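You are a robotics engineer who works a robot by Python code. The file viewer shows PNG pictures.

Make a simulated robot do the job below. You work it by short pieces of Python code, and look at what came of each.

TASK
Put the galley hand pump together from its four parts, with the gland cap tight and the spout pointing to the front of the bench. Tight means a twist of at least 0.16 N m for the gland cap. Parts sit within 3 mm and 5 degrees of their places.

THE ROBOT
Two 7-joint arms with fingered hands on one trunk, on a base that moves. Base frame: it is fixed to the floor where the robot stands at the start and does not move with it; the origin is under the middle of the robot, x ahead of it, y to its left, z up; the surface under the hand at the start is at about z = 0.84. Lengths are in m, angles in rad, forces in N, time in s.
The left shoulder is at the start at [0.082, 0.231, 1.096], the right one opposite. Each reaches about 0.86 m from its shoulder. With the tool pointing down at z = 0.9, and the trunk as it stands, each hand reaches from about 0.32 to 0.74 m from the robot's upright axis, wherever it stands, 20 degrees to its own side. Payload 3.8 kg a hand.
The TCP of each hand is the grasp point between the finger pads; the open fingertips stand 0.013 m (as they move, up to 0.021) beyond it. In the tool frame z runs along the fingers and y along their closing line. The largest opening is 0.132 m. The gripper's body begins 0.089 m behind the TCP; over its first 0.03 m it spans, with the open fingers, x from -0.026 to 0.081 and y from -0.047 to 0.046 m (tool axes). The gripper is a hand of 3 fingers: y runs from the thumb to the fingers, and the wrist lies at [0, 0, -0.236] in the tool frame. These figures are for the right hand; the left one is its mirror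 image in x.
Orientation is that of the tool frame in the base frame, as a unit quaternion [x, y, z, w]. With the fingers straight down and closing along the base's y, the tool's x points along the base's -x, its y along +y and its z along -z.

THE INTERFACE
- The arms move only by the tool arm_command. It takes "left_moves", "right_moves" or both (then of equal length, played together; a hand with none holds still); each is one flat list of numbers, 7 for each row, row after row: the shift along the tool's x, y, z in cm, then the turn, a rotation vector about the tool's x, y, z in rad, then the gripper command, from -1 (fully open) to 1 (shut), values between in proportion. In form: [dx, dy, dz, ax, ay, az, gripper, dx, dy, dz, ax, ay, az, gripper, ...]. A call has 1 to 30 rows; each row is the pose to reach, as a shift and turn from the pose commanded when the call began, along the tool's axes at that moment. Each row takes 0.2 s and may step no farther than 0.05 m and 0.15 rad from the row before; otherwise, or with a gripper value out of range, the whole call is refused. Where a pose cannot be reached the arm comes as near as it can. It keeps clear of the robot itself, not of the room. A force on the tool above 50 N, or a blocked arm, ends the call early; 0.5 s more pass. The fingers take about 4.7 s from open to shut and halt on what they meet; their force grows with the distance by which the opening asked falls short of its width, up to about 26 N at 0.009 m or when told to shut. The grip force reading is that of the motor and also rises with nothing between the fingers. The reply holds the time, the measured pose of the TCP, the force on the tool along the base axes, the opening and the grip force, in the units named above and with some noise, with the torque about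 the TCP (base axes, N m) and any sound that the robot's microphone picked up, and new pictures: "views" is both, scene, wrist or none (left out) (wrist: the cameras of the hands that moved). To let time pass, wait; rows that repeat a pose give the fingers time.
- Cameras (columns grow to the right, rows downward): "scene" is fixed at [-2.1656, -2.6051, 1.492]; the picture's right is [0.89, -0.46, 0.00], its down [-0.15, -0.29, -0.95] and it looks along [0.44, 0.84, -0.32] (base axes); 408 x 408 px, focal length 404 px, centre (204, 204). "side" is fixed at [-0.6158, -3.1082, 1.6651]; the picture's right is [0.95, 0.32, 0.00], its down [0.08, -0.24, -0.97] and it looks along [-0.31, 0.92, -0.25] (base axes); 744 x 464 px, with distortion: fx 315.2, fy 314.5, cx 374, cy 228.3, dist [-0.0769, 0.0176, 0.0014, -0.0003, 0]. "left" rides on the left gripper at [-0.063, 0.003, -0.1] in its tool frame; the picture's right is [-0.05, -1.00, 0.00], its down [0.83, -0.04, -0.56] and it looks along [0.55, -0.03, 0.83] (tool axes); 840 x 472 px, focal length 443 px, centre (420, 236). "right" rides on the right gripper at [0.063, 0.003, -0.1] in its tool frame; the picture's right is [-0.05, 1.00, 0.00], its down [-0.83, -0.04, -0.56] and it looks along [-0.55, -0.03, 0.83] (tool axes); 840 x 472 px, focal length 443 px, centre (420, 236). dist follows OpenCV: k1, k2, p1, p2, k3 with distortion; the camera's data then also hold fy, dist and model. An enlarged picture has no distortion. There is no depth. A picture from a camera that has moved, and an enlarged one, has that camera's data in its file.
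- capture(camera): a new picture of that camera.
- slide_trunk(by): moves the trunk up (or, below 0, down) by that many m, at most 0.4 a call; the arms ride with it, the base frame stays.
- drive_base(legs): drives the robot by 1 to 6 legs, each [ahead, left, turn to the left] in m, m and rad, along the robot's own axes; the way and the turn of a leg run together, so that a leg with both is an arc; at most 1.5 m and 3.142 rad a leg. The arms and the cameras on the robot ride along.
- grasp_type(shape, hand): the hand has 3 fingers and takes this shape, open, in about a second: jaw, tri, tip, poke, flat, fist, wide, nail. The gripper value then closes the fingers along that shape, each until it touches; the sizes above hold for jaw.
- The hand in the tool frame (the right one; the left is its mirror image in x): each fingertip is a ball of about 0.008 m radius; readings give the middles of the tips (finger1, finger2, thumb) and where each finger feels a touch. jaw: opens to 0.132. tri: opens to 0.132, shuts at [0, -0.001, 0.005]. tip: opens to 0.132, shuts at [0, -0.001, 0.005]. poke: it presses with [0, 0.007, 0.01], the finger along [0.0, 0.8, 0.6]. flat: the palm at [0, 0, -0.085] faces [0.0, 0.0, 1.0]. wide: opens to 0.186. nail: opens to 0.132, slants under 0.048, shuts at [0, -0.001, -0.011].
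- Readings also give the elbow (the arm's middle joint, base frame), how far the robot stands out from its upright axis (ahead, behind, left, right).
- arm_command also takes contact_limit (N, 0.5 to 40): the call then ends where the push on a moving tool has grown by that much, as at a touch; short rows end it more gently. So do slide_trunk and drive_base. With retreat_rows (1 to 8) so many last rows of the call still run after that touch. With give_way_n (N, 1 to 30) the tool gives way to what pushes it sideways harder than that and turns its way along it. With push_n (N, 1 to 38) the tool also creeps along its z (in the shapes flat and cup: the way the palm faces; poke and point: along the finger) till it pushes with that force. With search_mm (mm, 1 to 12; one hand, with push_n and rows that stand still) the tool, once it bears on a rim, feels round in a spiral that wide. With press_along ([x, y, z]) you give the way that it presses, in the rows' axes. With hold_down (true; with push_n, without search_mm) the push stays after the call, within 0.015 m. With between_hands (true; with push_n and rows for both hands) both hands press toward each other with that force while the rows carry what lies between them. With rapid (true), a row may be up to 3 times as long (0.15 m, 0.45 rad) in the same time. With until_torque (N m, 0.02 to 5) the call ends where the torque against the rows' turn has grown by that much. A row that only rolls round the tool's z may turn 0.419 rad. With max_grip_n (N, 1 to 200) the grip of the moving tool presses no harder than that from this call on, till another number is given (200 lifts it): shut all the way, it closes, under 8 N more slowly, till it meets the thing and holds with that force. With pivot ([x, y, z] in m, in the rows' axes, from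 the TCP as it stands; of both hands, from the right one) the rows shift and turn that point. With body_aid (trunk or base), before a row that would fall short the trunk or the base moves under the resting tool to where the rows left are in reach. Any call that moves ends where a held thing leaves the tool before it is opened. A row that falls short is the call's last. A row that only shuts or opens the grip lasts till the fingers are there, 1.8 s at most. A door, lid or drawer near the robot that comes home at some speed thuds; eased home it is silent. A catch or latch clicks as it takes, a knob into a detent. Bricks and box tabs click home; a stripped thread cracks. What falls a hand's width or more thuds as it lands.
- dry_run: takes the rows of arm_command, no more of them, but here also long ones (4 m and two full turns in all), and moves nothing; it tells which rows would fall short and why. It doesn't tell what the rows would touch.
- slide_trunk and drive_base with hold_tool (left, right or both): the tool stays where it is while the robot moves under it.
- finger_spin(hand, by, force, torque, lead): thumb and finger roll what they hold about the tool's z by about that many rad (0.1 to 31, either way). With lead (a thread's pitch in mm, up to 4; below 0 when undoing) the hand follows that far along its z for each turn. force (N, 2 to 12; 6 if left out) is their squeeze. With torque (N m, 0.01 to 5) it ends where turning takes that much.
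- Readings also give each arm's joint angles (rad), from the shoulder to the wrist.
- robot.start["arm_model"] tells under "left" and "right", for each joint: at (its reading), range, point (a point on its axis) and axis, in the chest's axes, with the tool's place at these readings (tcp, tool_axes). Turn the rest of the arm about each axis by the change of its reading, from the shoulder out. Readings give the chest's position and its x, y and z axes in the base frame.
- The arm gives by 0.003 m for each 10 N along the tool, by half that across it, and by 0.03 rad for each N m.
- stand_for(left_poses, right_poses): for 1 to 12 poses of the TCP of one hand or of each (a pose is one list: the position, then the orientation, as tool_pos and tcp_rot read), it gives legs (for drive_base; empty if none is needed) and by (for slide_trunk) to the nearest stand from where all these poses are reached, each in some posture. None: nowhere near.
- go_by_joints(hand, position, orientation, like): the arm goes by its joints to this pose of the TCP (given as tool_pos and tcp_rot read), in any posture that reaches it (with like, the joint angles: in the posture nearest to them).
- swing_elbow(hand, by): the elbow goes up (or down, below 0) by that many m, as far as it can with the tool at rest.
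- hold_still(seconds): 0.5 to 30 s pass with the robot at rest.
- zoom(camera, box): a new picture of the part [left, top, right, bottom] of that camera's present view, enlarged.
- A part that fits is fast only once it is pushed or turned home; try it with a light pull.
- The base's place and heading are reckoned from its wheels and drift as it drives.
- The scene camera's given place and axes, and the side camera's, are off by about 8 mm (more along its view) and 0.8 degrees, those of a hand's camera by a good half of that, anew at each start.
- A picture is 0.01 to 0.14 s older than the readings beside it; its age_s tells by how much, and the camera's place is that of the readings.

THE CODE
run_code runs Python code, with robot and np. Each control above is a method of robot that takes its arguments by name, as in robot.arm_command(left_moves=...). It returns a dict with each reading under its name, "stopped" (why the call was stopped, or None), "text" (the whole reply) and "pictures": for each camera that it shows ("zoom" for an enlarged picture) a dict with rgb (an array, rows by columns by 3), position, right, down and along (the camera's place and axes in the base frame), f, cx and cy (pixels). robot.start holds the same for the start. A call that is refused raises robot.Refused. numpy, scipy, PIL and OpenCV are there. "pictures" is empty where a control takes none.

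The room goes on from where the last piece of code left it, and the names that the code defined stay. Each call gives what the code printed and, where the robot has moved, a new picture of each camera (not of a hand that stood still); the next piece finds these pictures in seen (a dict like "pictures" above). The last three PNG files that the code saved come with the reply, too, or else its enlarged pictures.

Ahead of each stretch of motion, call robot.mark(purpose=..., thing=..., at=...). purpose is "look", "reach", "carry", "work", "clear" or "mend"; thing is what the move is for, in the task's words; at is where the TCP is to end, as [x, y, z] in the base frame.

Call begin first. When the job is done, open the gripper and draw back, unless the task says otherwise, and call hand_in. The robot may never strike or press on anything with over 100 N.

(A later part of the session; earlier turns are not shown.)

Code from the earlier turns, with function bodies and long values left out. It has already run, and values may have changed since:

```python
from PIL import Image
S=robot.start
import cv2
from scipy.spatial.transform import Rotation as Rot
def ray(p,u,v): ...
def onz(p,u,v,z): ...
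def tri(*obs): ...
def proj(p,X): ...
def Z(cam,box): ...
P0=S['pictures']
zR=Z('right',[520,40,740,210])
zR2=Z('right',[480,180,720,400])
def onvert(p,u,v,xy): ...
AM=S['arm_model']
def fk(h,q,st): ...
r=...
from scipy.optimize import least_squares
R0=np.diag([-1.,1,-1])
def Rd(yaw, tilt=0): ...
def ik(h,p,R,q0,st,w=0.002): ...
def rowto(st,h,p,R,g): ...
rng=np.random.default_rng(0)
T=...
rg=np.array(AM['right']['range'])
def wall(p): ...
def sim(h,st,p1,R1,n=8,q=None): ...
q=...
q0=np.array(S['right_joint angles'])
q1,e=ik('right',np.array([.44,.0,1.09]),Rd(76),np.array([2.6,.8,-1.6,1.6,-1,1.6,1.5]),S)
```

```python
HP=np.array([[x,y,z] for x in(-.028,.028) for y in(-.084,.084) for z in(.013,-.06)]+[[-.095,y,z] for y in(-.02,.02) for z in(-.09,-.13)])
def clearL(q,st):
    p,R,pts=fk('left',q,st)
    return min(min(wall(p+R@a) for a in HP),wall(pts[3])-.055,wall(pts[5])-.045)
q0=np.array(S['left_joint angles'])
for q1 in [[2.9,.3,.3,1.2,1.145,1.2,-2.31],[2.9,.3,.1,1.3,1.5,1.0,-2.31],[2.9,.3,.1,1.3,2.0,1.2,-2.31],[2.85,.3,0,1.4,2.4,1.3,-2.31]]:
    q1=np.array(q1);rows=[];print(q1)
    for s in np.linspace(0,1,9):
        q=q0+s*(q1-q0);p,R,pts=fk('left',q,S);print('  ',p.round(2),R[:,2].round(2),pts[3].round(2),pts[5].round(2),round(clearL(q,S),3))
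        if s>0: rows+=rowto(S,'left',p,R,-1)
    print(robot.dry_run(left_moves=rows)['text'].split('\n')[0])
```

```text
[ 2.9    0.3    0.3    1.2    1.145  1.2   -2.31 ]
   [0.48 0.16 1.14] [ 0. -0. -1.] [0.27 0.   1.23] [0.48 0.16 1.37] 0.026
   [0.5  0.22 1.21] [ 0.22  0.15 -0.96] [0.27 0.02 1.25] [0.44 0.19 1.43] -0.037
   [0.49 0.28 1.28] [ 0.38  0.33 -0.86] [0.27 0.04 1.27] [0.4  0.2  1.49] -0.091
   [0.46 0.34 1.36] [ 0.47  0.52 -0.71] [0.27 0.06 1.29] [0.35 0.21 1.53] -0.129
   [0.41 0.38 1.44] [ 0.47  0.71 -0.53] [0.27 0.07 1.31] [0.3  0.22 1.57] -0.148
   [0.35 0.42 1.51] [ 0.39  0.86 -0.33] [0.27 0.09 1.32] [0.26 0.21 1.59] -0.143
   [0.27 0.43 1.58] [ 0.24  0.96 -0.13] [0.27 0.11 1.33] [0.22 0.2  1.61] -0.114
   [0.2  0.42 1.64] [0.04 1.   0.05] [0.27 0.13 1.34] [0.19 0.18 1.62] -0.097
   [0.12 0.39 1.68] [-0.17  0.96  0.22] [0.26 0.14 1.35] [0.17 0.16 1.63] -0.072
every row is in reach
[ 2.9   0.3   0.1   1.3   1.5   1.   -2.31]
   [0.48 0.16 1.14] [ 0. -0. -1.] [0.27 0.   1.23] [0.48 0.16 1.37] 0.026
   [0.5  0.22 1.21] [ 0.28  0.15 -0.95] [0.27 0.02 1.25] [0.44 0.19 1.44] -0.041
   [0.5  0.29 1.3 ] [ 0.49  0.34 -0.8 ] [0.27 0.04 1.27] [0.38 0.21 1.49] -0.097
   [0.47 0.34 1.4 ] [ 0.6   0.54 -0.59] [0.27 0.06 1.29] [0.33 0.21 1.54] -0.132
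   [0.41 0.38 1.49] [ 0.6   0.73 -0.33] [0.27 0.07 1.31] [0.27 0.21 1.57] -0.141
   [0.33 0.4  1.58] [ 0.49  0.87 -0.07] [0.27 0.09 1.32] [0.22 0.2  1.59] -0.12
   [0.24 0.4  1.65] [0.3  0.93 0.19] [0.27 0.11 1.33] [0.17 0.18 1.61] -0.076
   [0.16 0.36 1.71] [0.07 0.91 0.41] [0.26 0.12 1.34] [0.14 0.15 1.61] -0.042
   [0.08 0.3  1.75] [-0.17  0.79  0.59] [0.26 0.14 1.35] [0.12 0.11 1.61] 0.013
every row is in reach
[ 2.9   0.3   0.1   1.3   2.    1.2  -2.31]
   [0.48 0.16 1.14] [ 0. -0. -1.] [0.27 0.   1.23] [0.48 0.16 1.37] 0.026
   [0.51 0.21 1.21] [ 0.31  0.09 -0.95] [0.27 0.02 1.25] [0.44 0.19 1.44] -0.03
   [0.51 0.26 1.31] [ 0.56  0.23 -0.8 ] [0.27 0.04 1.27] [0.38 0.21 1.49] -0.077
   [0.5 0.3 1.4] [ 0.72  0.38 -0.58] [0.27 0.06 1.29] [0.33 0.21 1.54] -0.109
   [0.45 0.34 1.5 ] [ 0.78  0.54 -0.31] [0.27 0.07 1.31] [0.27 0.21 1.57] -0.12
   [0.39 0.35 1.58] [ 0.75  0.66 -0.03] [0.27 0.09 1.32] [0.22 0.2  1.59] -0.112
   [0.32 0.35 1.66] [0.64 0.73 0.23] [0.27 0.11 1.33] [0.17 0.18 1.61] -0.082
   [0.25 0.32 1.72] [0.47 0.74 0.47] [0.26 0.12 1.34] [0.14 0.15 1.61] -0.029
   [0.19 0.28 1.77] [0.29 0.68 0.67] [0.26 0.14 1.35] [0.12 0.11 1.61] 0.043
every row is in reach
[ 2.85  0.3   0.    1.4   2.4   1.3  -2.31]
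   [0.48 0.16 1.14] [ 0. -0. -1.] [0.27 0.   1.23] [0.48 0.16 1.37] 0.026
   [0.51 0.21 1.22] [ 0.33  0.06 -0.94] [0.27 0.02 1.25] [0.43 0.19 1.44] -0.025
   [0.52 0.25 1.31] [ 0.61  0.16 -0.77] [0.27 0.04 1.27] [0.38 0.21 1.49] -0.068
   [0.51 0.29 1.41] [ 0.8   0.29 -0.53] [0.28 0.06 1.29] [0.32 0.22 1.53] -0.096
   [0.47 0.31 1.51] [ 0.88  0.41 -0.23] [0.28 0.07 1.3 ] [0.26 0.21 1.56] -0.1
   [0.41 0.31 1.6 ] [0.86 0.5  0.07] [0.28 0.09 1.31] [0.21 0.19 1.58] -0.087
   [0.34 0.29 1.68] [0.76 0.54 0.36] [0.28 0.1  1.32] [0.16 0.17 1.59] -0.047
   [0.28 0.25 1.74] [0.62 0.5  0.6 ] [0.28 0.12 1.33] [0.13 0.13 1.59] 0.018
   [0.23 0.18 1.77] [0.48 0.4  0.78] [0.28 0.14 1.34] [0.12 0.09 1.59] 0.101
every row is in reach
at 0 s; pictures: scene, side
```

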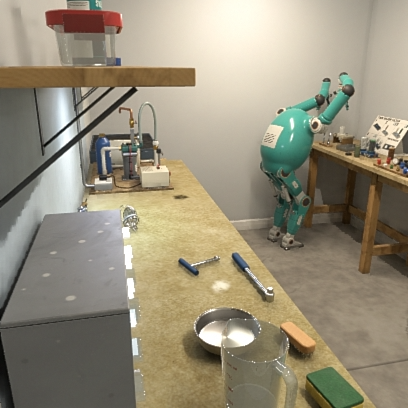

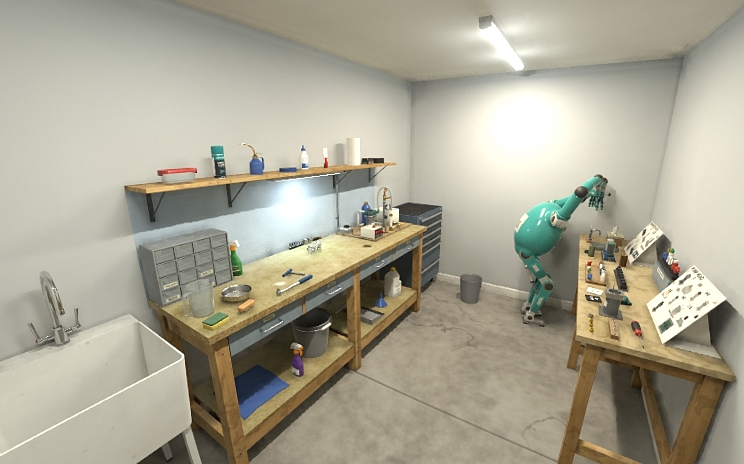

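```python
from scipy.optimize import minimize
q0=np.array(S['left_joint angles']);q0[5]=2.0
q1=np.array([2.85,.2,.3,1.0,2.7,1.85,-1.9])
rgL=np.array(AM['left']['range'])
ss=np.linspace(0,1,11)
def path(x,s): return (1-s)**2*q0+2*s*(1-s)*x[:7]+s*s*x[7:]
def f(x):
    r=[3*min(0,clearL(path(x,s),S)-(.03+.07*s**.7)) for s in ss[1:]]
    return np.r_[10*np.array(r),.3*(x[:7]-(q0+x[7:])/2),1.0*(x[7:]-q1)]
lo=np.r_[rgL[:,0],rgL[:,0]]+.1;hi=np.r_[rgL[:,1],rgL[:,1]]-.1
x=least_squares(f,np.clip(np.r_[(q0+q1)/2,q1],lo+.001,hi-.001),bounds=(lo,hi)).x
rowsL=[];prev=None
for s in np.linspace(0,1,17):
    q=path(x,s);p,R,pts=fk('left',q,S)
    print('  ',q.round(2),p.round(2),R[:,2].round(2),pts[3].round(2),pts[5].round(2),round(clearL(q,S),3),None if prev is None else (round(np.linalg.norm(p-prev[0]),3),round(Rot.from_matrix(R.T@prev[1]).magnitude(),3)));prev=(p,R)
    if s>0: rowsL+=rowto(S,'left',p,R,-1)
print(R)
print(robot.dry_run(left_moves=rowsL)['text'])
```

```text
[ 2.79 -0.29  1.79  1.53  1.14  2.   -2.31] [0.48 0.16 1.14] [ 0.01  0.01 -1.  ] [0.27 0.   1.23] [0.48 0.16 1.37] 0.023 None
   [ 2.8  -0.29  1.72  1.47  1.27  1.99 -2.29] [0.51 0.15 1.17] [ 0.15 -0.01 -0.99] [0.26 0.   1.24] [0.47 0.15 1.4 ] 0.035 (np.float64(0.043), 0.156)
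   [ 2.81 -0.29  1.65  1.41  1.39  1.98 -2.27] [0.53 0.13 1.2 ] [ 0.29 -0.03 -0.96] [0.26 0.   1.24] [0.46 0.13 1.43] 0.049 (np.float64(0.043), 0.148)
   [ 2.82 -0.28  1.57  1.36  1.51  1.97 -2.24] [0.54 0.11 1.23] [ 0.4  -0.05 -0.91] [0.26 0.01 1.25] [0.45 0.12 1.45] 0.064 (np.float64(0.042), 0.139)
   [ 2.83 -0.26  1.5   1.31  1.62  1.96 -2.22] [0.55 0.09 1.27] [ 0.51 -0.08 -0.86] [0.26 0.01 1.25] [0.43 0.11 1.47] 0.079 (np.float64(0.041), 0.13)
   [ 2.83 -0.25  1.41  1.27  1.74  1.95 -2.19] [0.56 0.08 1.31] [ 0.6  -0.1  -0.79] [0.26 0.01 1.26] [0.41 0.1  1.5 ] 0.092 (np.float64(0.04), 0.122)
   [ 2.84 -0.23  1.33  1.22  1.84  1.94 -2.17] [0.56 0.07 1.34] [ 0.68 -0.13 -0.73] [0.26 0.02 1.26] [0.4  0.1  1.52] 0.104 (np.float64(0.039), 0.113)
   [ 2.84 -0.2   1.24  1.19  1.95  1.93 -2.14] [0.55 0.05 1.38] [ 0.74 -0.15 -0.66] [0.26 0.02 1.27] [0.38 0.09 1.53] 0.114 (np.float64(0.037), 0.104)
   [ 2.85 -0.18  1.15  1.15  2.05  1.92 -2.12] [0.55 0.05 1.41] [ 0.79 -0.17 -0.59] [0.26 0.03 1.28] [0.36 0.09 1.55] 0.122 (np.float64(0.035), 0.096)
   [ 2.85 -0.15  1.06  1.12  2.14  1.91 -2.09] [0.54 0.04 1.44] [ 0.84 -0.17 -0.52] [0.26 0.03 1.28] [0.34 0.08 1.57] 0.129 (np.float64(0.033), 0.089)
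   [ 2.85 -0.11  0.96  1.09  2.23  1.9  -2.07] [0.53 0.04 1.47] [ 0.88 -0.18 -0.45] [0.26 0.04 1.29] [0.32 0.08 1.58] 0.133 (np.float64(0.031), 0.082)
   [ 2.85 -0.07  0.86  1.06  2.32  1.89 -2.04] [0.52 0.04 1.5 ] [ 0.91 -0.17 -0.38] [0.26 0.05 1.3 ] [0.31 0.08 1.59] 0.135 (np.float64(0.029), 0.076)
   [ 2.85 -0.03  0.75  1.04  2.41  1.88 -2.01] [0.51 0.04 1.53] [ 0.93 -0.16 -0.32] [0.26 0.06 1.3 ] [0.29 0.08 1.6 ] 0.134 (np.float64(0.027), 0.072)
   [ 2.86  0.02  0.65  1.02  2.49  1.87 -1.99] [0.5  0.05 1.55] [ 0.96 -0.13 -0.26] [0.26 0.07 1.31] [0.28 0.08 1.61] 0.13 (np.float64(0.025), 0.069)
   [ 2.86  0.07  0.54  1.01  2.57  1.87 -1.96] [0.49 0.06 1.57] [ 0.97 -0.1  -0.2 ] [0.27 0.08 1.32] [0.26 0.08 1.62] 0.124 (np.float64(0.024), 0.069)
   [ 2.85  0.13  0.43  1.    2.64  1.86 -1.93] [0.49 0.07 1.59] [ 0.99 -0.06 -0.15] [0.27 0.1  1.32] [0.25 0.08 1.62] 0.115 (np.float64(0.022), 0.07)
   [ 2.85  0.19  0.31  0.99  2.71  1.85 -1.9 ] [0.48 0.08 1.6 ] [ 0.99 -0.01 -0.1 ] [0.27 0.11 1.33] [0.25 0.08 1.63] 0.103 (np.float64(0.022), 0.072)
[[-0.0936  0.0457  0.9946]
 [ 0.373   0.9278 -0.0074]
 [-0.9232  0.3702 -0.1039]]
every row is in reach
left fingertips at the last pose, as now bent (base frame): [[0.49, 0.147, 1.641], [0.488, 0.155, 1.619], [0.481, 0.013, 1.575]]
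at 0 s; pictures: scene, side
```

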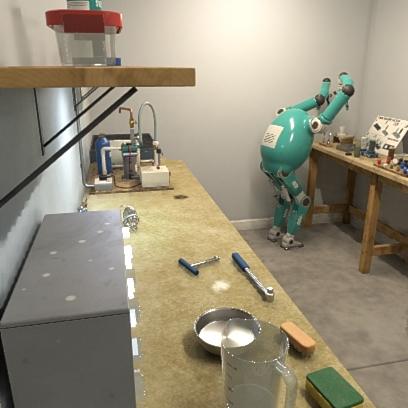

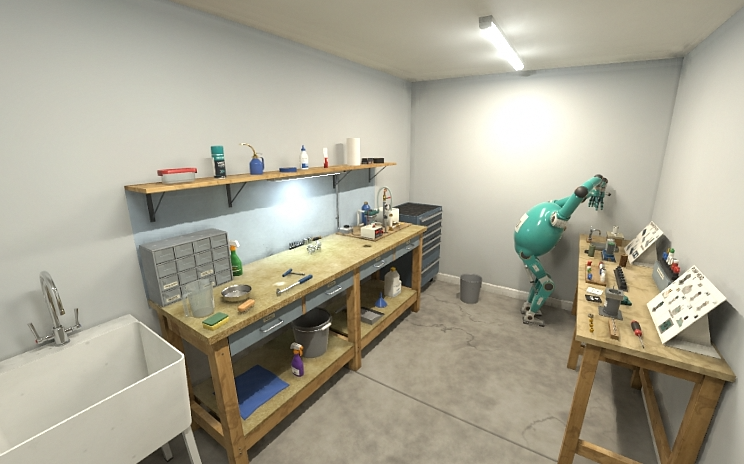

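```python
def resample(fn,dp=.04,da=.12,ease=True,nmin=1):
    sv=np.linspace(0,1,201);ps=[fn(s) for s in sv]
    d=[0]+[max(np.linalg.norm(b[0]-a[0])/dp,Rot.from_matrix(a[1].T@b[1]).magnitude()/da,1e-9) for a,b in zip(ps,ps[1:])]
    c=np.cumsum(d);n=max(nmin,int(np.ceil(c[-1])))
    w=np.ones(n)
    if ease and n>=3: w=np.r_[.5,np.ones(n-1),.5]
    t=np.cumsum(w)/w.sum()*c[-1]
    return [fn(s) for s in np.interp(t,c,sv)]
x[13]=-2.25;x[6]=-2.28
poses=resample(lambda s:fk('left',path(x,s),S)[:2])
print(len(poses),[round(clearL(path(x,s),S),3) for s in ss])
rows=sum([rowto(S,'left',p,R,-1) for p,R in poses],[])
d=robot.dry_run(left_moves=rows)['text'];print(d)
assert 'every row' in d
robot.mark(purpose='clear',thing='left hand out of the way of the pump',at=list(map(float,poses[-1][0])))
st=robot.arm_command(left_moves=rows);print(st['text'])
```

```text
16 [np.float64(0.023), np.float64(0.044), np.float64(0.068), np.float64(0.088), np.float64(0.106), np.float64(0.121), np.float64(0.131), np.float64(0.135), np.float64(0.133), np.float64(0.124), np.float64(0.109)]
every row is in reach
left fingertips at the last pose, as now bent (base frame): [[0.492, 0.129, 1.661], [0.49, 0.145, 1.643], [0.479, 0.026, 1.553]]
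t: 3.6
left_tool_pos: [0.4805, 0.0839, 1.6023]
left_tcp_rot: [0.269, 0.693, 0.234, 0.627]
left_ft_force: [-0.1, -0.5, 0.4]
left_moment: [-0.02, 0.0, 0.01]
left_width: 0.1322
left_gripper_force: 0.0
left_shape: jaw
left_fingertips: [[-0.0118, 0.0744, 0.0048], [0.0116, 0.0738, 0.0049], [0.0005, -0.0752, 0.0041]]
left_joint angles: [2.965, -0.002, 0.771, 0.991, 2.25, 1.702, -2.445]
left_elbow: [0.2354, 0.0665, 1.3292]
right_tool_pos: [0.3276, -0.175, 1.1861]
right_tcp_rot: [0.0, 1.0, 0.001, 0.0]
right_ft_force: [0.0, -1.1, -0.2]
right_moment: [0.04, -0.02, 0.03]
right_width: 0.1317
right_gripper_force: 0.0
right_shape: jaw
right_fingertips: [[0.0118, 0.0742, 0.005], [-0.012, 0.0742, 0.0054], [0.0002, -0.0749, 0.0042]]
right_joint angles: [0.257, 2.56, 0.979, 1.712, -0.531, 1.796, 2.534]
right_elbow: [0.1548, -0.3996, 1.3302]
left joints allow a turn about the tool's z of: [0.698, -5.411]
trunk travel left (down, up): [-0.375, 0.107]
robot x, y, heading: [0.0035, -0.0017, -0.003]
stands out: [0.502, 0.28, 0.309, 0.477]
chest position: [0.0412, -0.0005, 1.0739]
chest axes: [[0.8925, 0.0, -0.4511], [0.0, 1.0, 0.0], [0.4511, 0.0, 0.8925]]
at 4 s; pictures: scene, left, side
```

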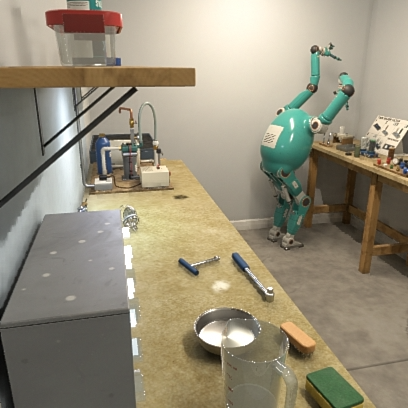

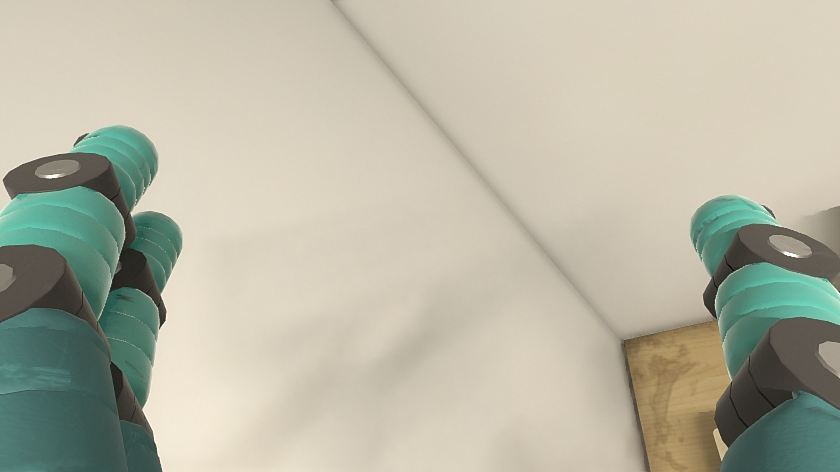

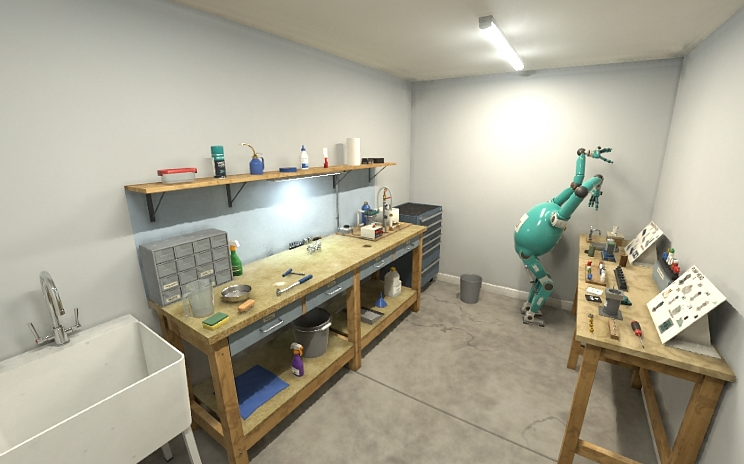

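```python
def quat(R): return list(map(float,Rot.from_matrix(R).as_quat()))
VIEWS=[(S,P0['right'])]
def snap():
    r=robot.capture(camera='right');VIEWS.append((r if 'right_tool_pos' in r else st,r['pictures']['right']));return len(VIEWS)-1
def show(s):
    print('t',s['t'],'stopped',s['stopped']);print('\n'.join(l for l in s['text'].split('\n') if not l.startswith(('left','t:','chest axes','stands','trunk tr'))))
p=np.array([.42,.03,1.10]);R=Rd(40)
q1,e=ik('right',p,R,np.array([2.6,.75,-1.5,1.55,-1,1.7,2.2]),st);print(q1,e)
robot.mark(purpose='reach',thing='plunger',at=[.415,.054,.955])
st=robot.go_by_joints(hand='right',position=list(map(float,p)),orientation=quat(R),like=list(map(float,q1)));show(st)
print(snap(),VIEWS[-1][0].keys())
```

```text
[ 2.6415  0.7284 -1.4496  1.5208 -0.937   1.6789  2.2597] 1.4162415309061027e-06
Traceback (most recent call last):
  File "code12", line 11, in <module>
    st=robot.go_by_joints(hand='right',position=list(map(float,p)),orientation=quat(R),like=list(map(float,q1)));show(st)
Refused: it found no way there; nothing moved
at 4 s; pictures: scene, side
```

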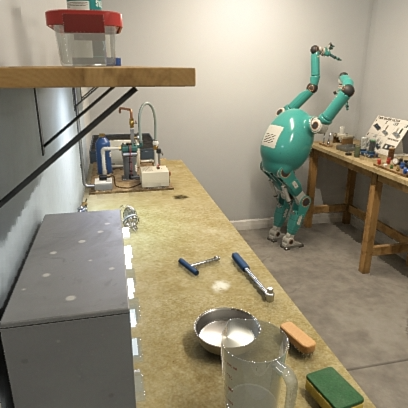

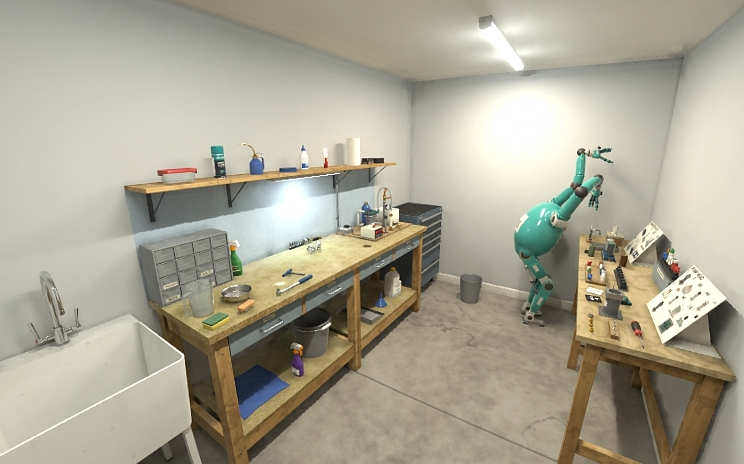

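```python
q0=np.array(st['right_joint angles'])
def dev(q0,q1,st):
    P=np.array([fk('right',q0+s*(q1-q0),st)[0] for s in np.linspace(0,1,31)])
    a,b=P[0],P[-1];t=np.clip((P-a)@(b-a)/((b-a)@(b-a)),0,1)
    return np.linalg.norm(P-a-t[:,None]*(b-a),axis=1).max().round(3),np.linalg.norm(P-a-np.linspace(0,1,31)[:,None]*(b-a),axis=1).max().round(3),P[:,2].min().round(3)
print(dev(q0,q1,st))
rows=[]
for s in np.linspace(0,1,25)[1:]:
    rows+=rowto(st,'right',*fk('right',q0+s*(q1-q0),st)[:2],-1)
print(robot.dry_run(right_moves=rows)['text'])
for pp in [[.42,.03,1.1],[.42,-.05,1.12],[.42,-.1,1.12],[.40,-.1,1.1]]:
  for g in [[2.3,.75,-1.1,1.55,-1.3,1.9,2.2],[2.6,.75,-1.5,1.55,-1,1.7,2.2],[2.9,.75,-1.9,1.55,-.6,1.5,2.2]]:
    q,e=ik('right',np.array(pp),Rd(40),np.array(g),st);print(pp,q.round(2),round(e,4),dev(q0,q,st))
```

```text
(np.float64(0.166), np.float64(0.234), np.float64(1.1))
right hand would fall short: row 19, 20, 21, 22, 23, 24 (row 19: joint 2 at its end (1 is at the shoulder); short by 0.03 m and 0.105 rad; another posture of the arm reaches the last pose; with body_aid the robot looks for a place from which the rows are in reach)
right fingertips at the last pose, as now bent (base frame): [[0.364, 0.079, 1.095], [0.382, 0.094, 1.095], [0.469, -0.028, 1.096]]
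[0.42, 0.03, 1.1] [ 2.4   0.65 -1.07  1.52 -1.16  1.92  2.4 ] 0.0 (np.float64(0.183), np.float64(0.254), np.float64(1.1))
[0.42, 0.03, 1.1] [ 2.64  0.73 -1.45  1.52 -0.94  1.68  2.26] 0.0 (np.float64(0.166), np.float64(0.234), np.float64(1.1))
[0.42, 0.03, 1.1] [ 2.91  0.71 -1.85  1.52 -0.68  1.48  2.07] 0.0 (np.float64(0.15), np.float64(0.213), np.float64(1.1))
[0.42, -0.05, 1.12] [ 2.37  0.87 -1.02  1.65 -1.09  1.97  2.35] 0.0 (np.float64(0.173), np.float64(0.218), np.float64(1.119))
[0.42, -0.05, 1.12] [ 2.64  0.95 -1.44  1.65 -0.92  1.74  2.19] 0.0 (np.float64(0.16), np.float64(0.201), np.float64(1.12))
[0.42, -0.05, 1.12] [ 2.94  0.93 -1.88  1.65 -0.71  1.54  2.  ] 0.0 (np.float64(0.147), np.float64(0.186), np.float64(1.118))
[0.42, -0.1, 1.12] [ 2.33  1.01 -1.    1.73 -1.07  2.    2.29] 0.0 (np.float64(0.17), np.float64(0.197), np.float64(1.116))
[0.42, -0.1, 1.12] [ 2.63  1.09 -1.44  1.74 -0.92  1.77  2.14] 0.0 (np.float64(0.159), np.float64(0.184), np.float64(1.119))
[0.42, -0.1, 1.12] [ 2.96  1.07 -1.91  1.73 -0.74  1.57  1.96] 0.0 (np.float64(0.149), np.float64(0.171), np.float64(1.116))
[0.4, -0.1, 1.1] [ 2.3   1.04 -1.    1.85 -1.04  1.94  2.36] 0.0 (np.float64(0.16), np.float64(0.187), np.float64(1.1))
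[0.4, -0.1, 1.1] [ 2.62  1.13 -1.44  1.85 -0.91  1.71  2.2 ] 0.0 (np.float64(0.15), np.float64(0.175), np.float64(1.1))
[0.4, -0.1, 1.1] [ 2.96  1.1  -1.91  1.85 -0.75  1.51  2.02] 0.0 (np.float64(0.141), np.float64(0.164), np.float64(1.099))
at 4 s; pictures: scene, side
```

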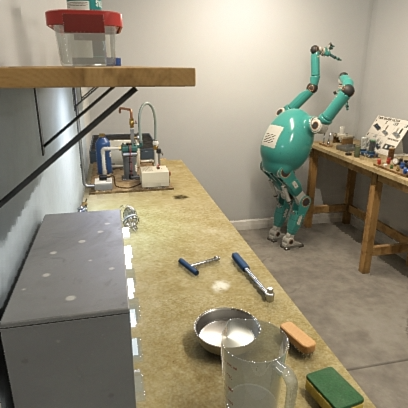

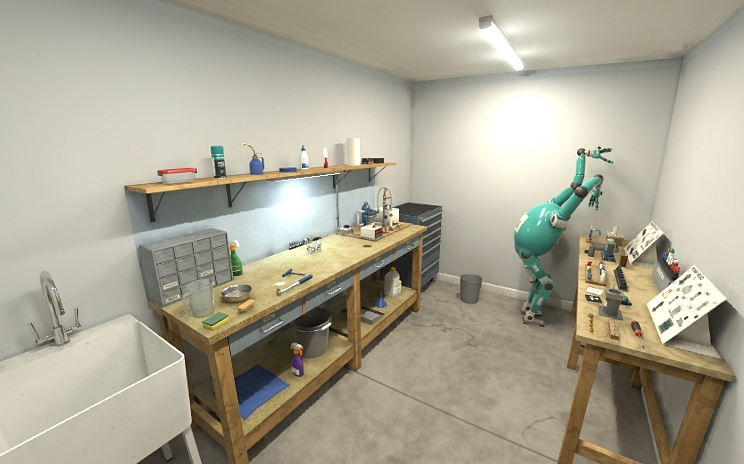

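```python
p=np.array([.41,-.05,1.11]);R=Rd(40)
q1,e=ik('right',p,R,np.array([2.8,.95,-1.65,1.7,-.8,1.6,2.1]),st);print(q1,e,dev(q0,q1,st))
robot.mark(purpose='reach',thing='plunger',at=[.415,.054,.955])
st=robot.go_by_joints(hand='right',position=list(map(float,p)),orientation=quat(R),like=list(map(float,q1)));show(st)
print(snap(),VIEWS[-1][0].keys())
```

```text
[ 2.8014  0.9714 -1.6706  1.7152 -0.8131  1.6003  2.1322] 1.016084342986706e-06 (np.float64(0.148), np.float64(0.189), np.float64(1.11))
Traceback (most recent call last):
  File "code14", line 5, in <module>
    st=robot.go_by_joints(hand='right',position=list(map(float,p)),orientation=quat(R),like=list(map(float,q1)));show(st)
Refused: it found no way there; nothing moved
at 4 s; pictures: scene, side
```

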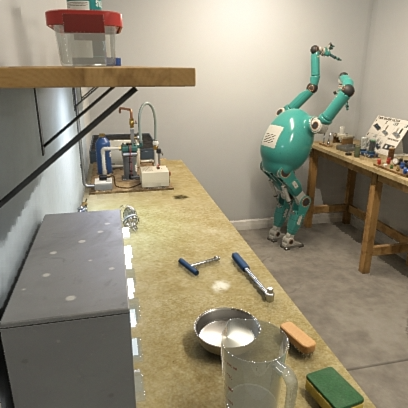

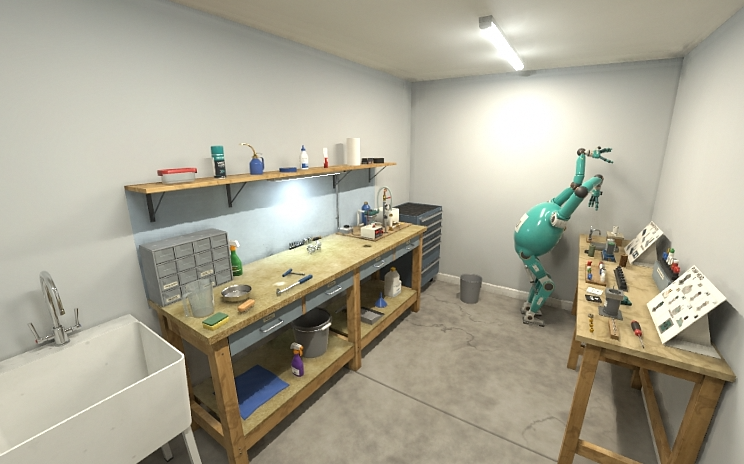

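```python
p=np.array([.42,.03,1.10]);R=Rd(40)
q1,e=ik('right',p,R,np.array([2.6,.75,-1.5,1.55,-1,1.7,2.2]),st)
def bez(c,s):
    c=[np.array(a,float) for a in c]
    while len(c)>1: c=[(1-s)*a+s*b for a,b in zip(c,c[1:])]
    return c[0]
for via in [[1.1,1.45,0,1.7,-.8,1.7,2.4],[.9,1.3,.1,1.7,-.9,1.5,2.4],[.7,1.2,.3,1.7,-.9,1.3,2.4],[.6,.9,.4,1.8,-.9,1.0,2.4]]:
    rows=[];out=[]
    for s in np.linspace(0,1,25)[1:]:
        a,B,pts=fk('right',bez([q0,via,q1],s),st);rows+=rowto(st,'right',a,B,-1);out.append(np.r_[a,B[:,2],pts[3]])
    print(via,robot.dry_run(right_moves=rows)['text'].split('\n')[0]);print(np.array(out)[2::3].round(2))
```

```text
[1.1, 1.45, 0, 1.7, -0.8, 1.7, 2.4] right hand would fall short: row 18, 19, 20, 21, 22, 23, 24 (row 18: joint 2 at its end (1 is at the shoulder); short by 0.008 m and 0.017 rad; another posture of the arm reaches the last pose; with body_aid the robot looks for a place from which the rows are in reach)
[[ 0.35 -0.26  1.2   0.1   0.23 -0.97  0.12 -0.47  1.28]
 [ 0.37 -0.31  1.18  0.14  0.44 -0.89  0.12 -0.52  1.21]
 [ 0.41 -0.32  1.14  0.1   0.62 -0.78  0.16 -0.54  1.14]
 [ 0.44 -0.27  1.11 -0.02  0.71 -0.7   0.22 -0.53  1.1 ]
 [ 0.46 -0.19  1.1  -0.17  0.7  -0.69  0.29 -0.49  1.09]
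 [ 0.45 -0.09  1.09 -0.28  0.56 -0.78  0.35 -0.42  1.13]
 [ 0.43 -0.01  1.09 -0.24  0.31 -0.92  0.37 -0.33  1.2 ]
 [ 0.42  0.03  1.1  -0.    0.   -1.    0.34 -0.25  1.29]]
[0.9, 1.3, 0.1, 1.7, -0.9, 1.5, 2.4] right hand would fall short: row 18, 19, 20, 21, 22, 23, 24 (row 18: joint 2 at its end (1 is at the shoulder); short by 0.019 m and 0.07 rad; another posture of the arm reaches the last pose; with body_aid the robot looks for a place from which the rows are in reach)
[[ 0.37 -0.26  1.19  0.11  0.27 -0.96  0.13 -0.48  1.27]
 [ 0.4  -0.31  1.16  0.18  0.49 -0.85  0.13 -0.53  1.2 ]
 [ 0.43 -0.32  1.12  0.15  0.67 -0.73  0.16 -0.55  1.12]
 [ 0.47 -0.26  1.09  0.03  0.77 -0.63  0.23 -0.53  1.07]
 [ 0.48 -0.17  1.07 -0.15  0.77 -0.62  0.3  -0.48  1.06]
 [ 0.46 -0.06  1.08 -0.29  0.62 -0.73  0.36 -0.41  1.1 ]
 [ 0.43  0.01  1.08 -0.25  0.34 -0.9   0.38 -0.33  1.19]
 [ 0.42  0.03  1.1  -0.    0.   -1.    0.34 -0.25  1.29]]
[0.7, 1.2, 0.3, 1.7, -0.9, 1.3, 2.4] right hand would fall short: row 18, 19, 20, 21, 22, 23, 24 (row 18: joint 2 at its end (1 is at the shoulder); short by 0.02 m and 0.07 rad; another posture of the arm reaches the last pose; with body_aid the robot looks for a place from which the rows are in reach)
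[[ 0.37 -0.25  1.19  0.13  0.32 -0.94  0.13 -0.48  1.27]
 [ 0.41 -0.31  1.17  0.22  0.56 -0.8   0.13 -0.54  1.18]
 [ 0.45 -0.31  1.13  0.21  0.74 -0.64  0.16 -0.55  1.1 ]
 [ 0.48 -0.26  1.09  0.1   0.85 -0.53  0.22 -0.53  1.05]
 [ 0.49 -0.16  1.08 -0.11  0.85 -0.51  0.3  -0.48  1.04]
 [ 0.47 -0.05  1.08 -0.28  0.71 -0.64  0.36 -0.41  1.08]
 [ 0.43  0.03  1.08 -0.27  0.4  -0.87  0.39 -0.32  1.17]
 [ 0.42  0.03  1.1  -0.    0.   -1.    0.34 -0.25  1.29]]
[0.6, 0.9, 0.4, 1.8, -0.9, 1.0, 2.4] right hand would fall short: row 17, 18, 19, 20, 21, 22, 23, 24 (row 17: joint 2 at its end (1 is at the shoulder); short by 0.005 m and 0.017 rad; another posture of the arm reaches the last pose; with body_aid the robot looks for a place from which the rows are in reach)
[[ 0.38 -0.25  1.19  0.16  0.41 -0.9   0.14 -0.5   1.25]
 [ 0.42 -0.3   1.16  0.26  0.68 -0.69  0.14 -0.55  1.15]
 [ 0.47 -0.29  1.12  0.25  0.84 -0.47  0.17 -0.55  1.06]
 [ 0.5  -0.22  1.09  0.11  0.94 -0.33  0.24 -0.52  1.  ]
 [ 0.49 -0.1   1.09 -0.13  0.93 -0.34  0.31 -0.45  1.  ]
 [ 0.45  0.01  1.09 -0.34  0.77 -0.54  0.38 -0.38  1.06]
 [ 0.41  0.06  1.07 -0.31  0.44 -0.84  0.39 -0.31  1.16]
 [ 0.42  0.03  1.1  -0.    0.   -1.    0.34 -0.25  1.29]]
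at 4 s; pictures: scene, side
```

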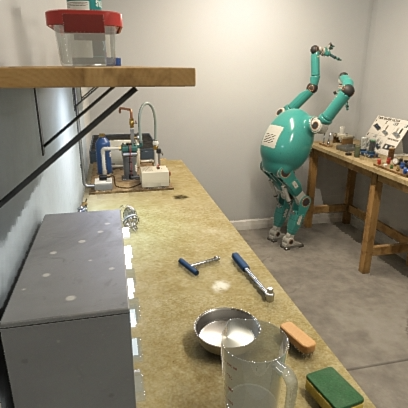

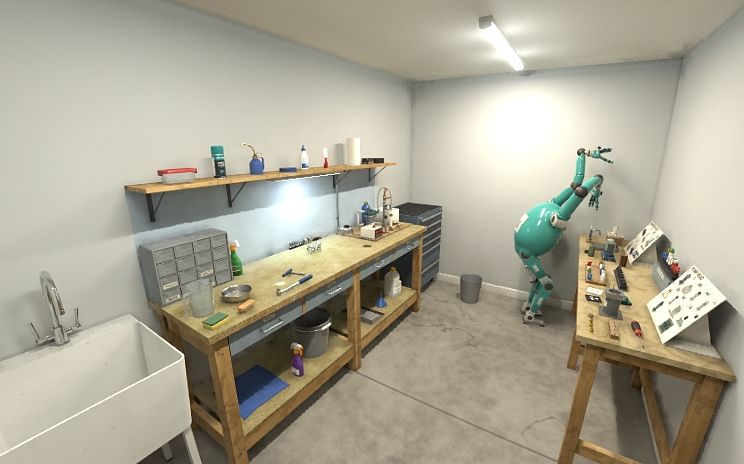

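```python
robot.mark(purpose='reach',thing='plunger',at=[.415,.054,.955])
for s in [.85,.75,.65,.55]:
    qq=q0+s*(q1-q0);a,B,pts=fk('right',qq,st)
    try:
        st=robot.go_by_joints(hand='right',position=list(map(float,a)),orientation=quat(B),like=list(map(float,qq)))
        print('went',s,qq,a);show(st);break
    except robot.Refused as e: print(s,a,e)
print(snap(),VIEWS[-1][0].keys())
```

```text
went 0.85 [ 2.2839  1.0031 -1.0853  1.5495 -0.8761  1.6965  2.3008] [ 0.4426 -0.037   1.1169]
t 8.8 stopped None
right_tool_pos: [0.4422, -0.0366, 1.1171]
right_tcp_rot: [-0.257, 0.943, 0.204, -0.05]
right_ft_force: [-0.7, 0.1, -0.5]
right_moment: [0.02, 0.0, -0.02]
right_width: 0.1317
right_gripper_force: 0.0
right_shape: jaw
right_fingertips: [[0.0118, 0.0742, 0.005], [-0.012, 0.0742, 0.0054], [0.0002, -0.0749, 0.0042]]
right_joint angles: [2.276, 1.004, -1.07, 1.553, -0.883, 1.7, 2.311]
right_elbow: [0.3625, -0.3637, 1.2035]
robot x, y, heading: [0.0035, -0.0017, -0.003]
chest position: [0.0423, -0.0022, 1.0741]
1 dict_keys(['stopped', 'text', 't', 'left_tool_pos', 'left_tcp_rot', 'left_ft_force', 'left_moment', 'left_width', 'left_gripper_force', 'left_shape', 'left_fingertips', 'left_joint angles', 'left_elbow', 'right_tool_pos', 'right_tcp_rot', 'right_ft_force', 'right_moment', 'right_width', 'right_gripper_force', 'right_shape', 'right_fingertips', 'right_joint angles', 'right_elbow', 'trunk travel left (down, up)', 'robot x, y, heading', 'stands out', 'chest position', 'chest axes', 'pictures'])
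at 9 s; pictures: scene, right, side
```

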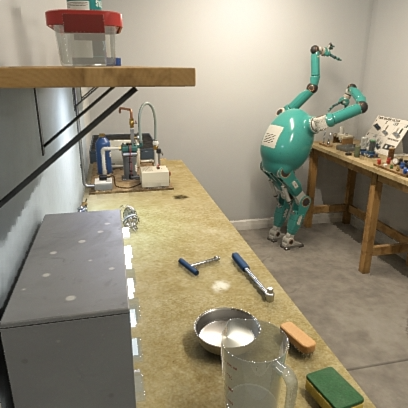

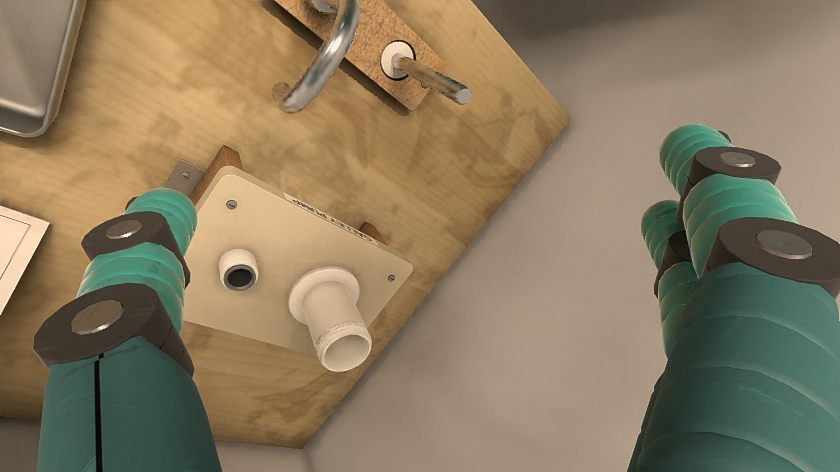

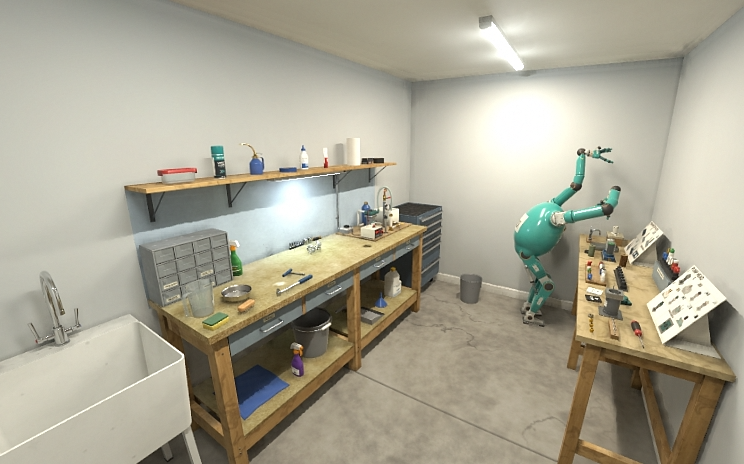

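```python
z1a=Z('right',[180,190,420,325]); z1b=Z('right',[260,280,440,381]); z1c=Z('right',[260,0,500,135])
```

```text
at 9 s; pictures: 064_zoom.png, 065_zoom.png, 066_zoom.png
```

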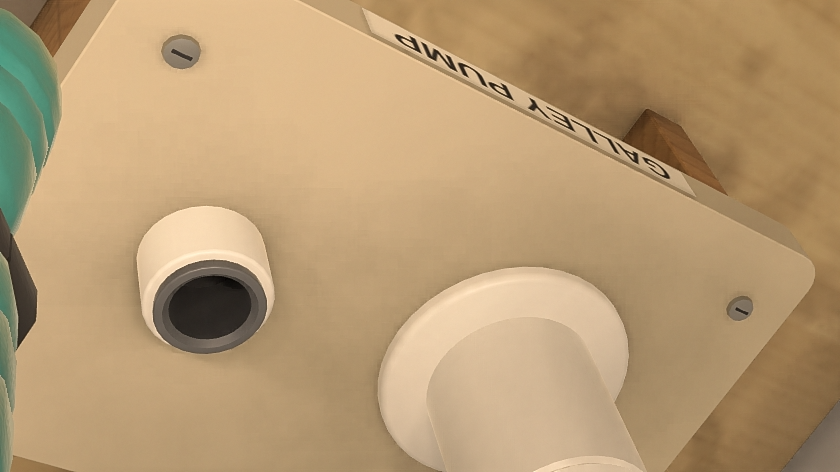

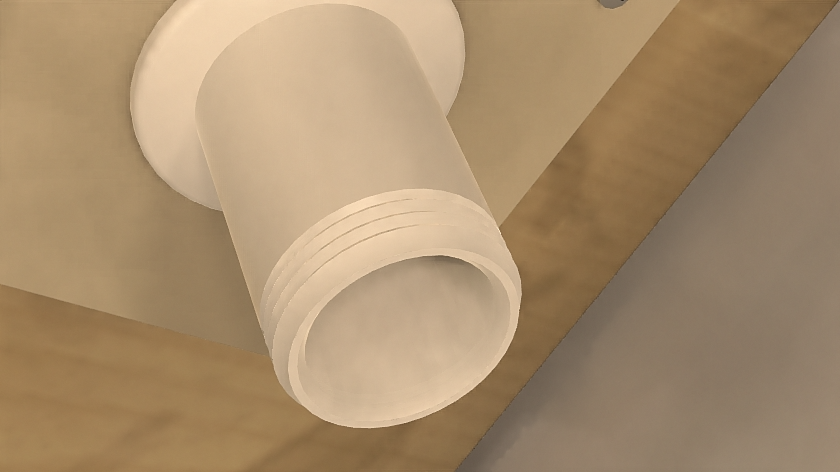

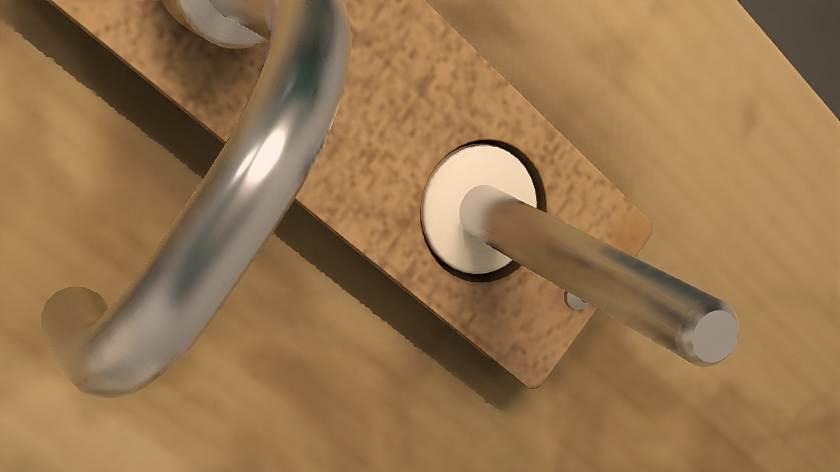

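```python
print('piston',tri((z1c,480,209),(zR,506,175)))
print('screw',tri((z1a,181,52),(zR2,331,156)))
print('socket',tri((z1a,210,306),(zR2,362,251)))
pc=tri((z1c,480,209),(zR,506,175))[0]
print('rodtop',onvert(z1c,714,336,pc))
def G(w): return float(np.clip(1-2*w/.132,-1,1))
def cur(s=None):
    s=s or st; return np.array(s['right_tool_pos']),Rot.from_quat(s['right_tcp_rot']).as_matrix()
def mkrows(pts,R1=None,g=None,dyaw=None,dp=.035,da=.12,ease=True,nmin=1,rs=(0,1)):
    p0,Ra=cur()
    if dyaw is None:
        rv=Rot.from_matrix(Ra.T@(Ra if R1 is None else R1)).as_rotvec();Rf=lambda s:Ra@Rot.from_rotvec(s*rv).as_matrix()
    else:
        Rz=lambda s:Rot.from_euler('z',s*dyaw,degrees=True).as_matrix()
        rv=Rot.from_matrix((Rz(1)@Ra).T@R1).as_rotvec();Rf=lambda s:Rz(s)@Ra@Rot.from_rotvec(s*rv).as_matrix()
    poses=resample(lambda s:(bez([p0]+list(pts),s),Rf(np.clip((s-rs[0])/(rs[1]-rs[0]),0,1))),dp,da,ease,nmin)
    return [float(a) for p,R in poses for a in rowto(st,'right',p,R,g)]
def run(rows,check=True,**kw):
    global st
    if check:
        d=robot.dry_run(right_moves=rows)['text']
        if 'every row' not in d: raise RuntimeError(d)
    st=robot.arm_command(right_moves=rows,**kw);show(st);return st
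robot.mark(purpose='reach',thing='plunger',at=[.415,.054,.955])
run(mkrows([[.42,.045,1.09],[.415,.054,1.02]],Rd(76),G(.05),da=.08));
print(snap())
```

```text
piston (array([0.4109, 0.0576, 0.8524]), [0.0003, 0.0003])
screw (array([ 0.5405, -0.0431,  0.9168]), [0.0002, 0.0002])
socket (array([ 0.5862, -0.0269,  0.9344]), [0.0001, 0.0001])
rodtop (array([0.4116, 0.0576, 0.9656]), np.float64(0.0007040417422893921), np.float64(0.2921840059234021))
t 11.8 stopped None
right_tool_pos: [0.4144, 0.0548, 1.0201]
right_tcp_rot: [-0.615, 0.788, 0.001, 0.001]
right_ft_force: [-0.7, 0.1, 0.4]
right_moment: [0.0, -0.02, 0.01]
right_width: 0.0489
right_gripper_force: 0.0
right_shape: jaw
right_fingertips: [[0.0119, 0.0321, 0.0043], [-0.0119, 0.0324, 0.0052], [0.0002, -0.0341, 0.0047]]
right_joint angles: [2.328, 0.623, -1.201, 1.639, -1.218, 1.726, 1.827]
right_elbow: [0.3925, -0.2391, 1.2007]
right joints allow a turn about the tool's z of: [1.222, -4.887]
robot x, y, heading: [0.0035, -0.0017, -0.003]
chest position: [0.0409, 0.0005, 1.0749]
2
at 12 s; pictures: scene, right, side
```

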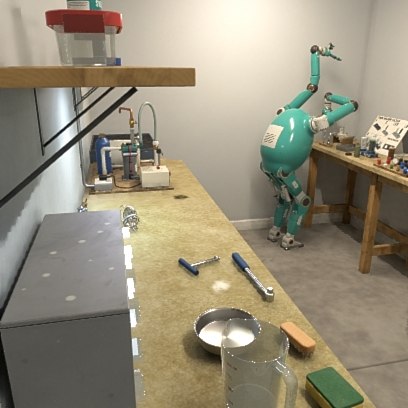

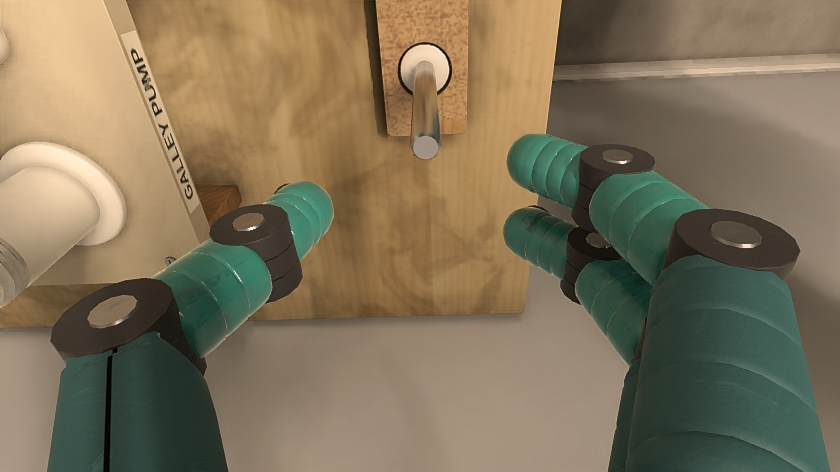

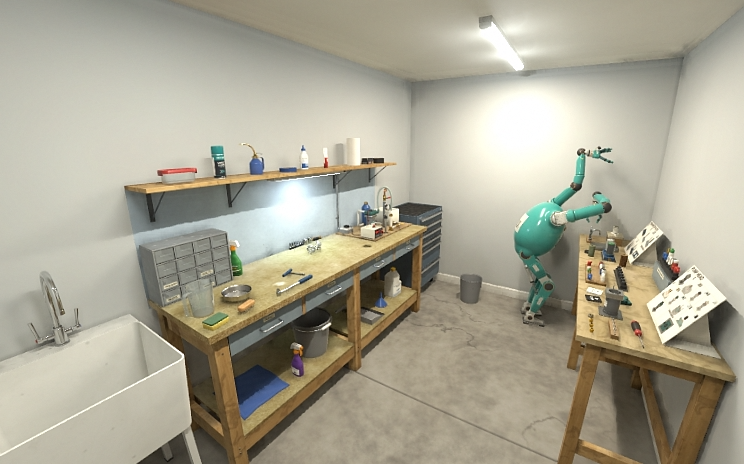

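```python
z2a=Z('right',[310,35,540,165]); z2b=Z('right',[270,115,600,300])
def ortho(p,z,x0=.2,x1=.92,y0=-.45,y1=.3,res=.001):
    xs=np.arange(x1,x0,-res);ys=np.arange(y1,y0,-res)
    X=np.stack([*np.meshgrid(xs,ys,indexing='ij'),np.full((len(xs),len(ys)),z)],-1)
    uv=proj(p,X).astype(np.float32)
    uv[((X-p['position'])@p['along'])<.02]=-10
    return cv2.remap(p['rgb'],uv[...,0]-.5,uv[...,1]-.5,cv2.INTER_LINEAR)
Image.fromarray(np.vstack([np.hstack([ortho(VIEWS[0][1],.84),ortho(VIEWS[1][1],.84)]),np.hstack([ortho(VIEWS[2][1],.84),ortho(P0['left'],.84)])])).save('o.png')
```

```text
at 12 s; pictures: o.png
```

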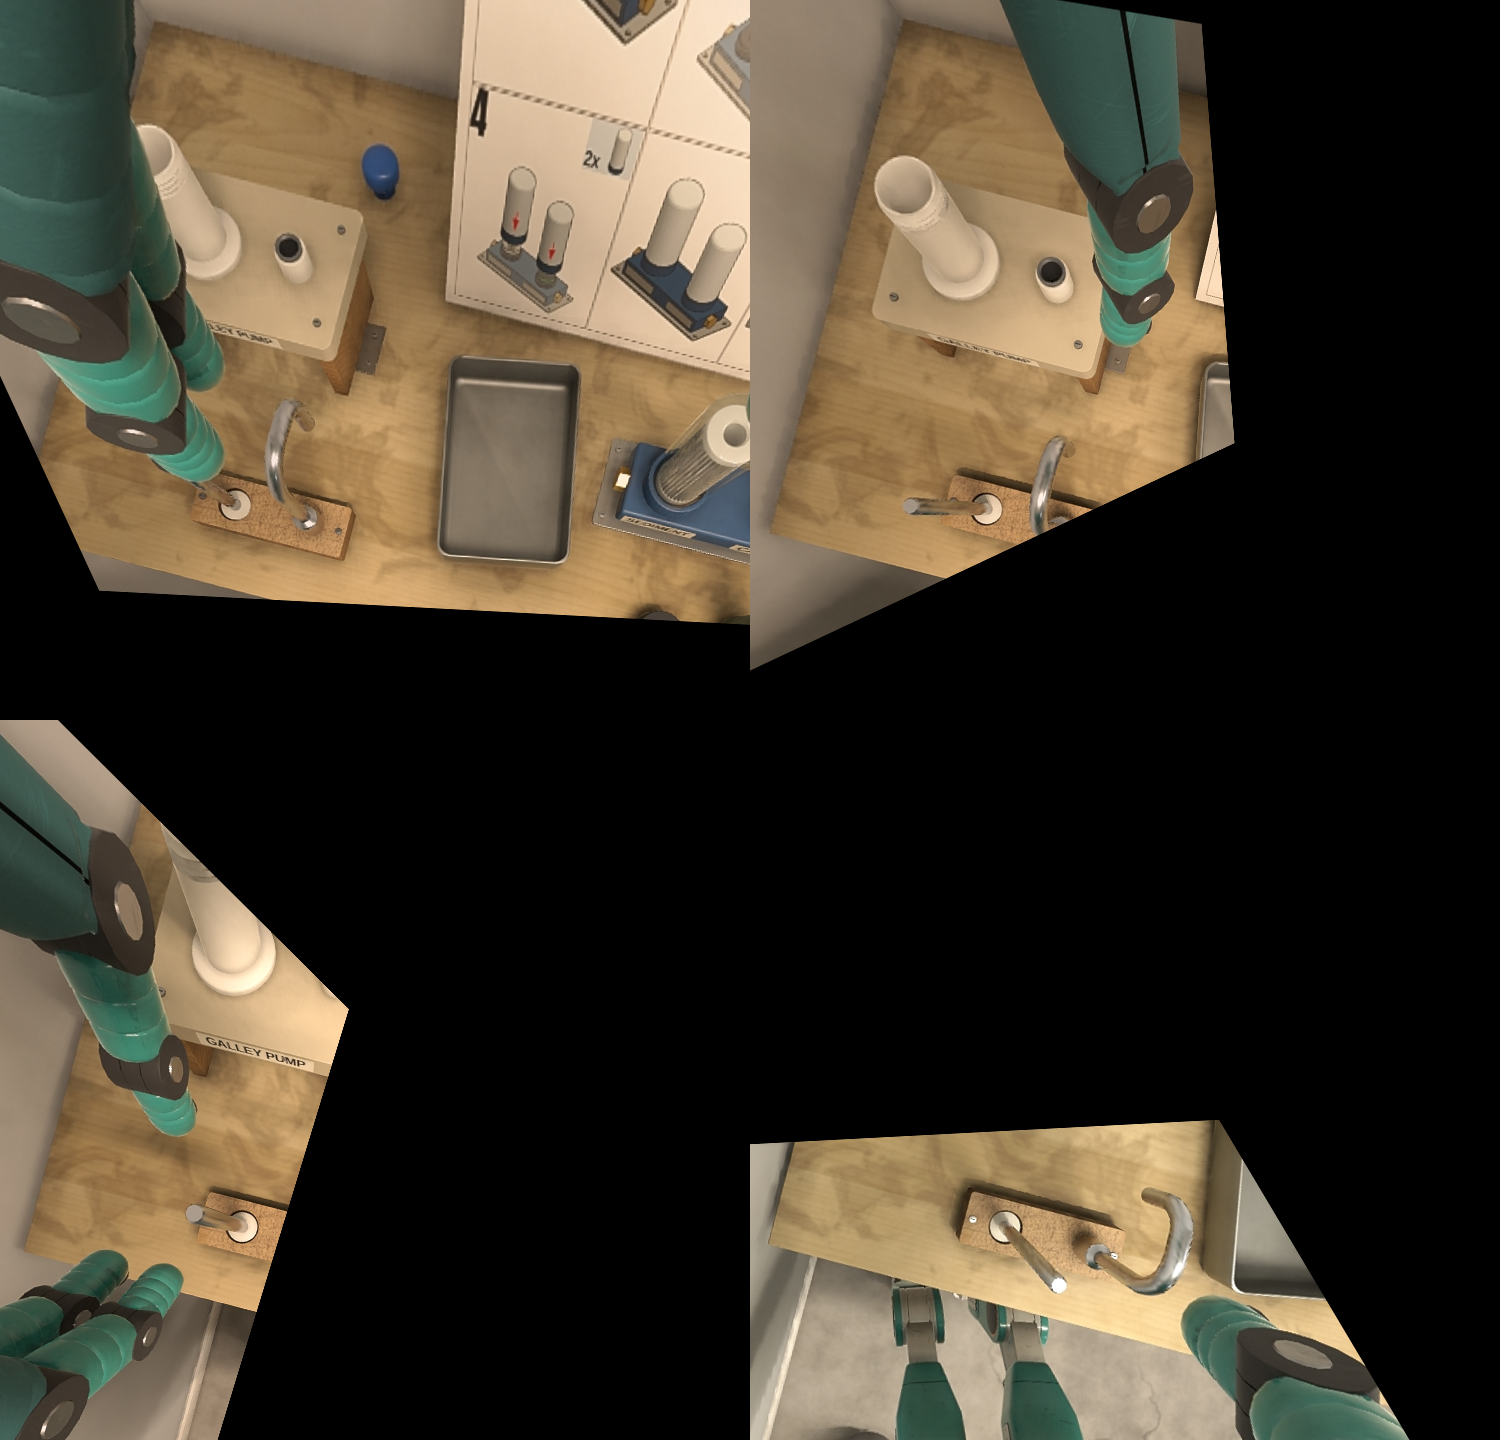

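```python
z2c=Z('right',[0,10,250,290])
Image.fromarray(z2a['rgb']).save('a.png');Image.fromarray(z2b['rgb']).save('b.png');Image.fromarray(z2c['rgb']).save('c.png')
```

```text
at 12 s; pictures: a.png, b.png, c.png
```

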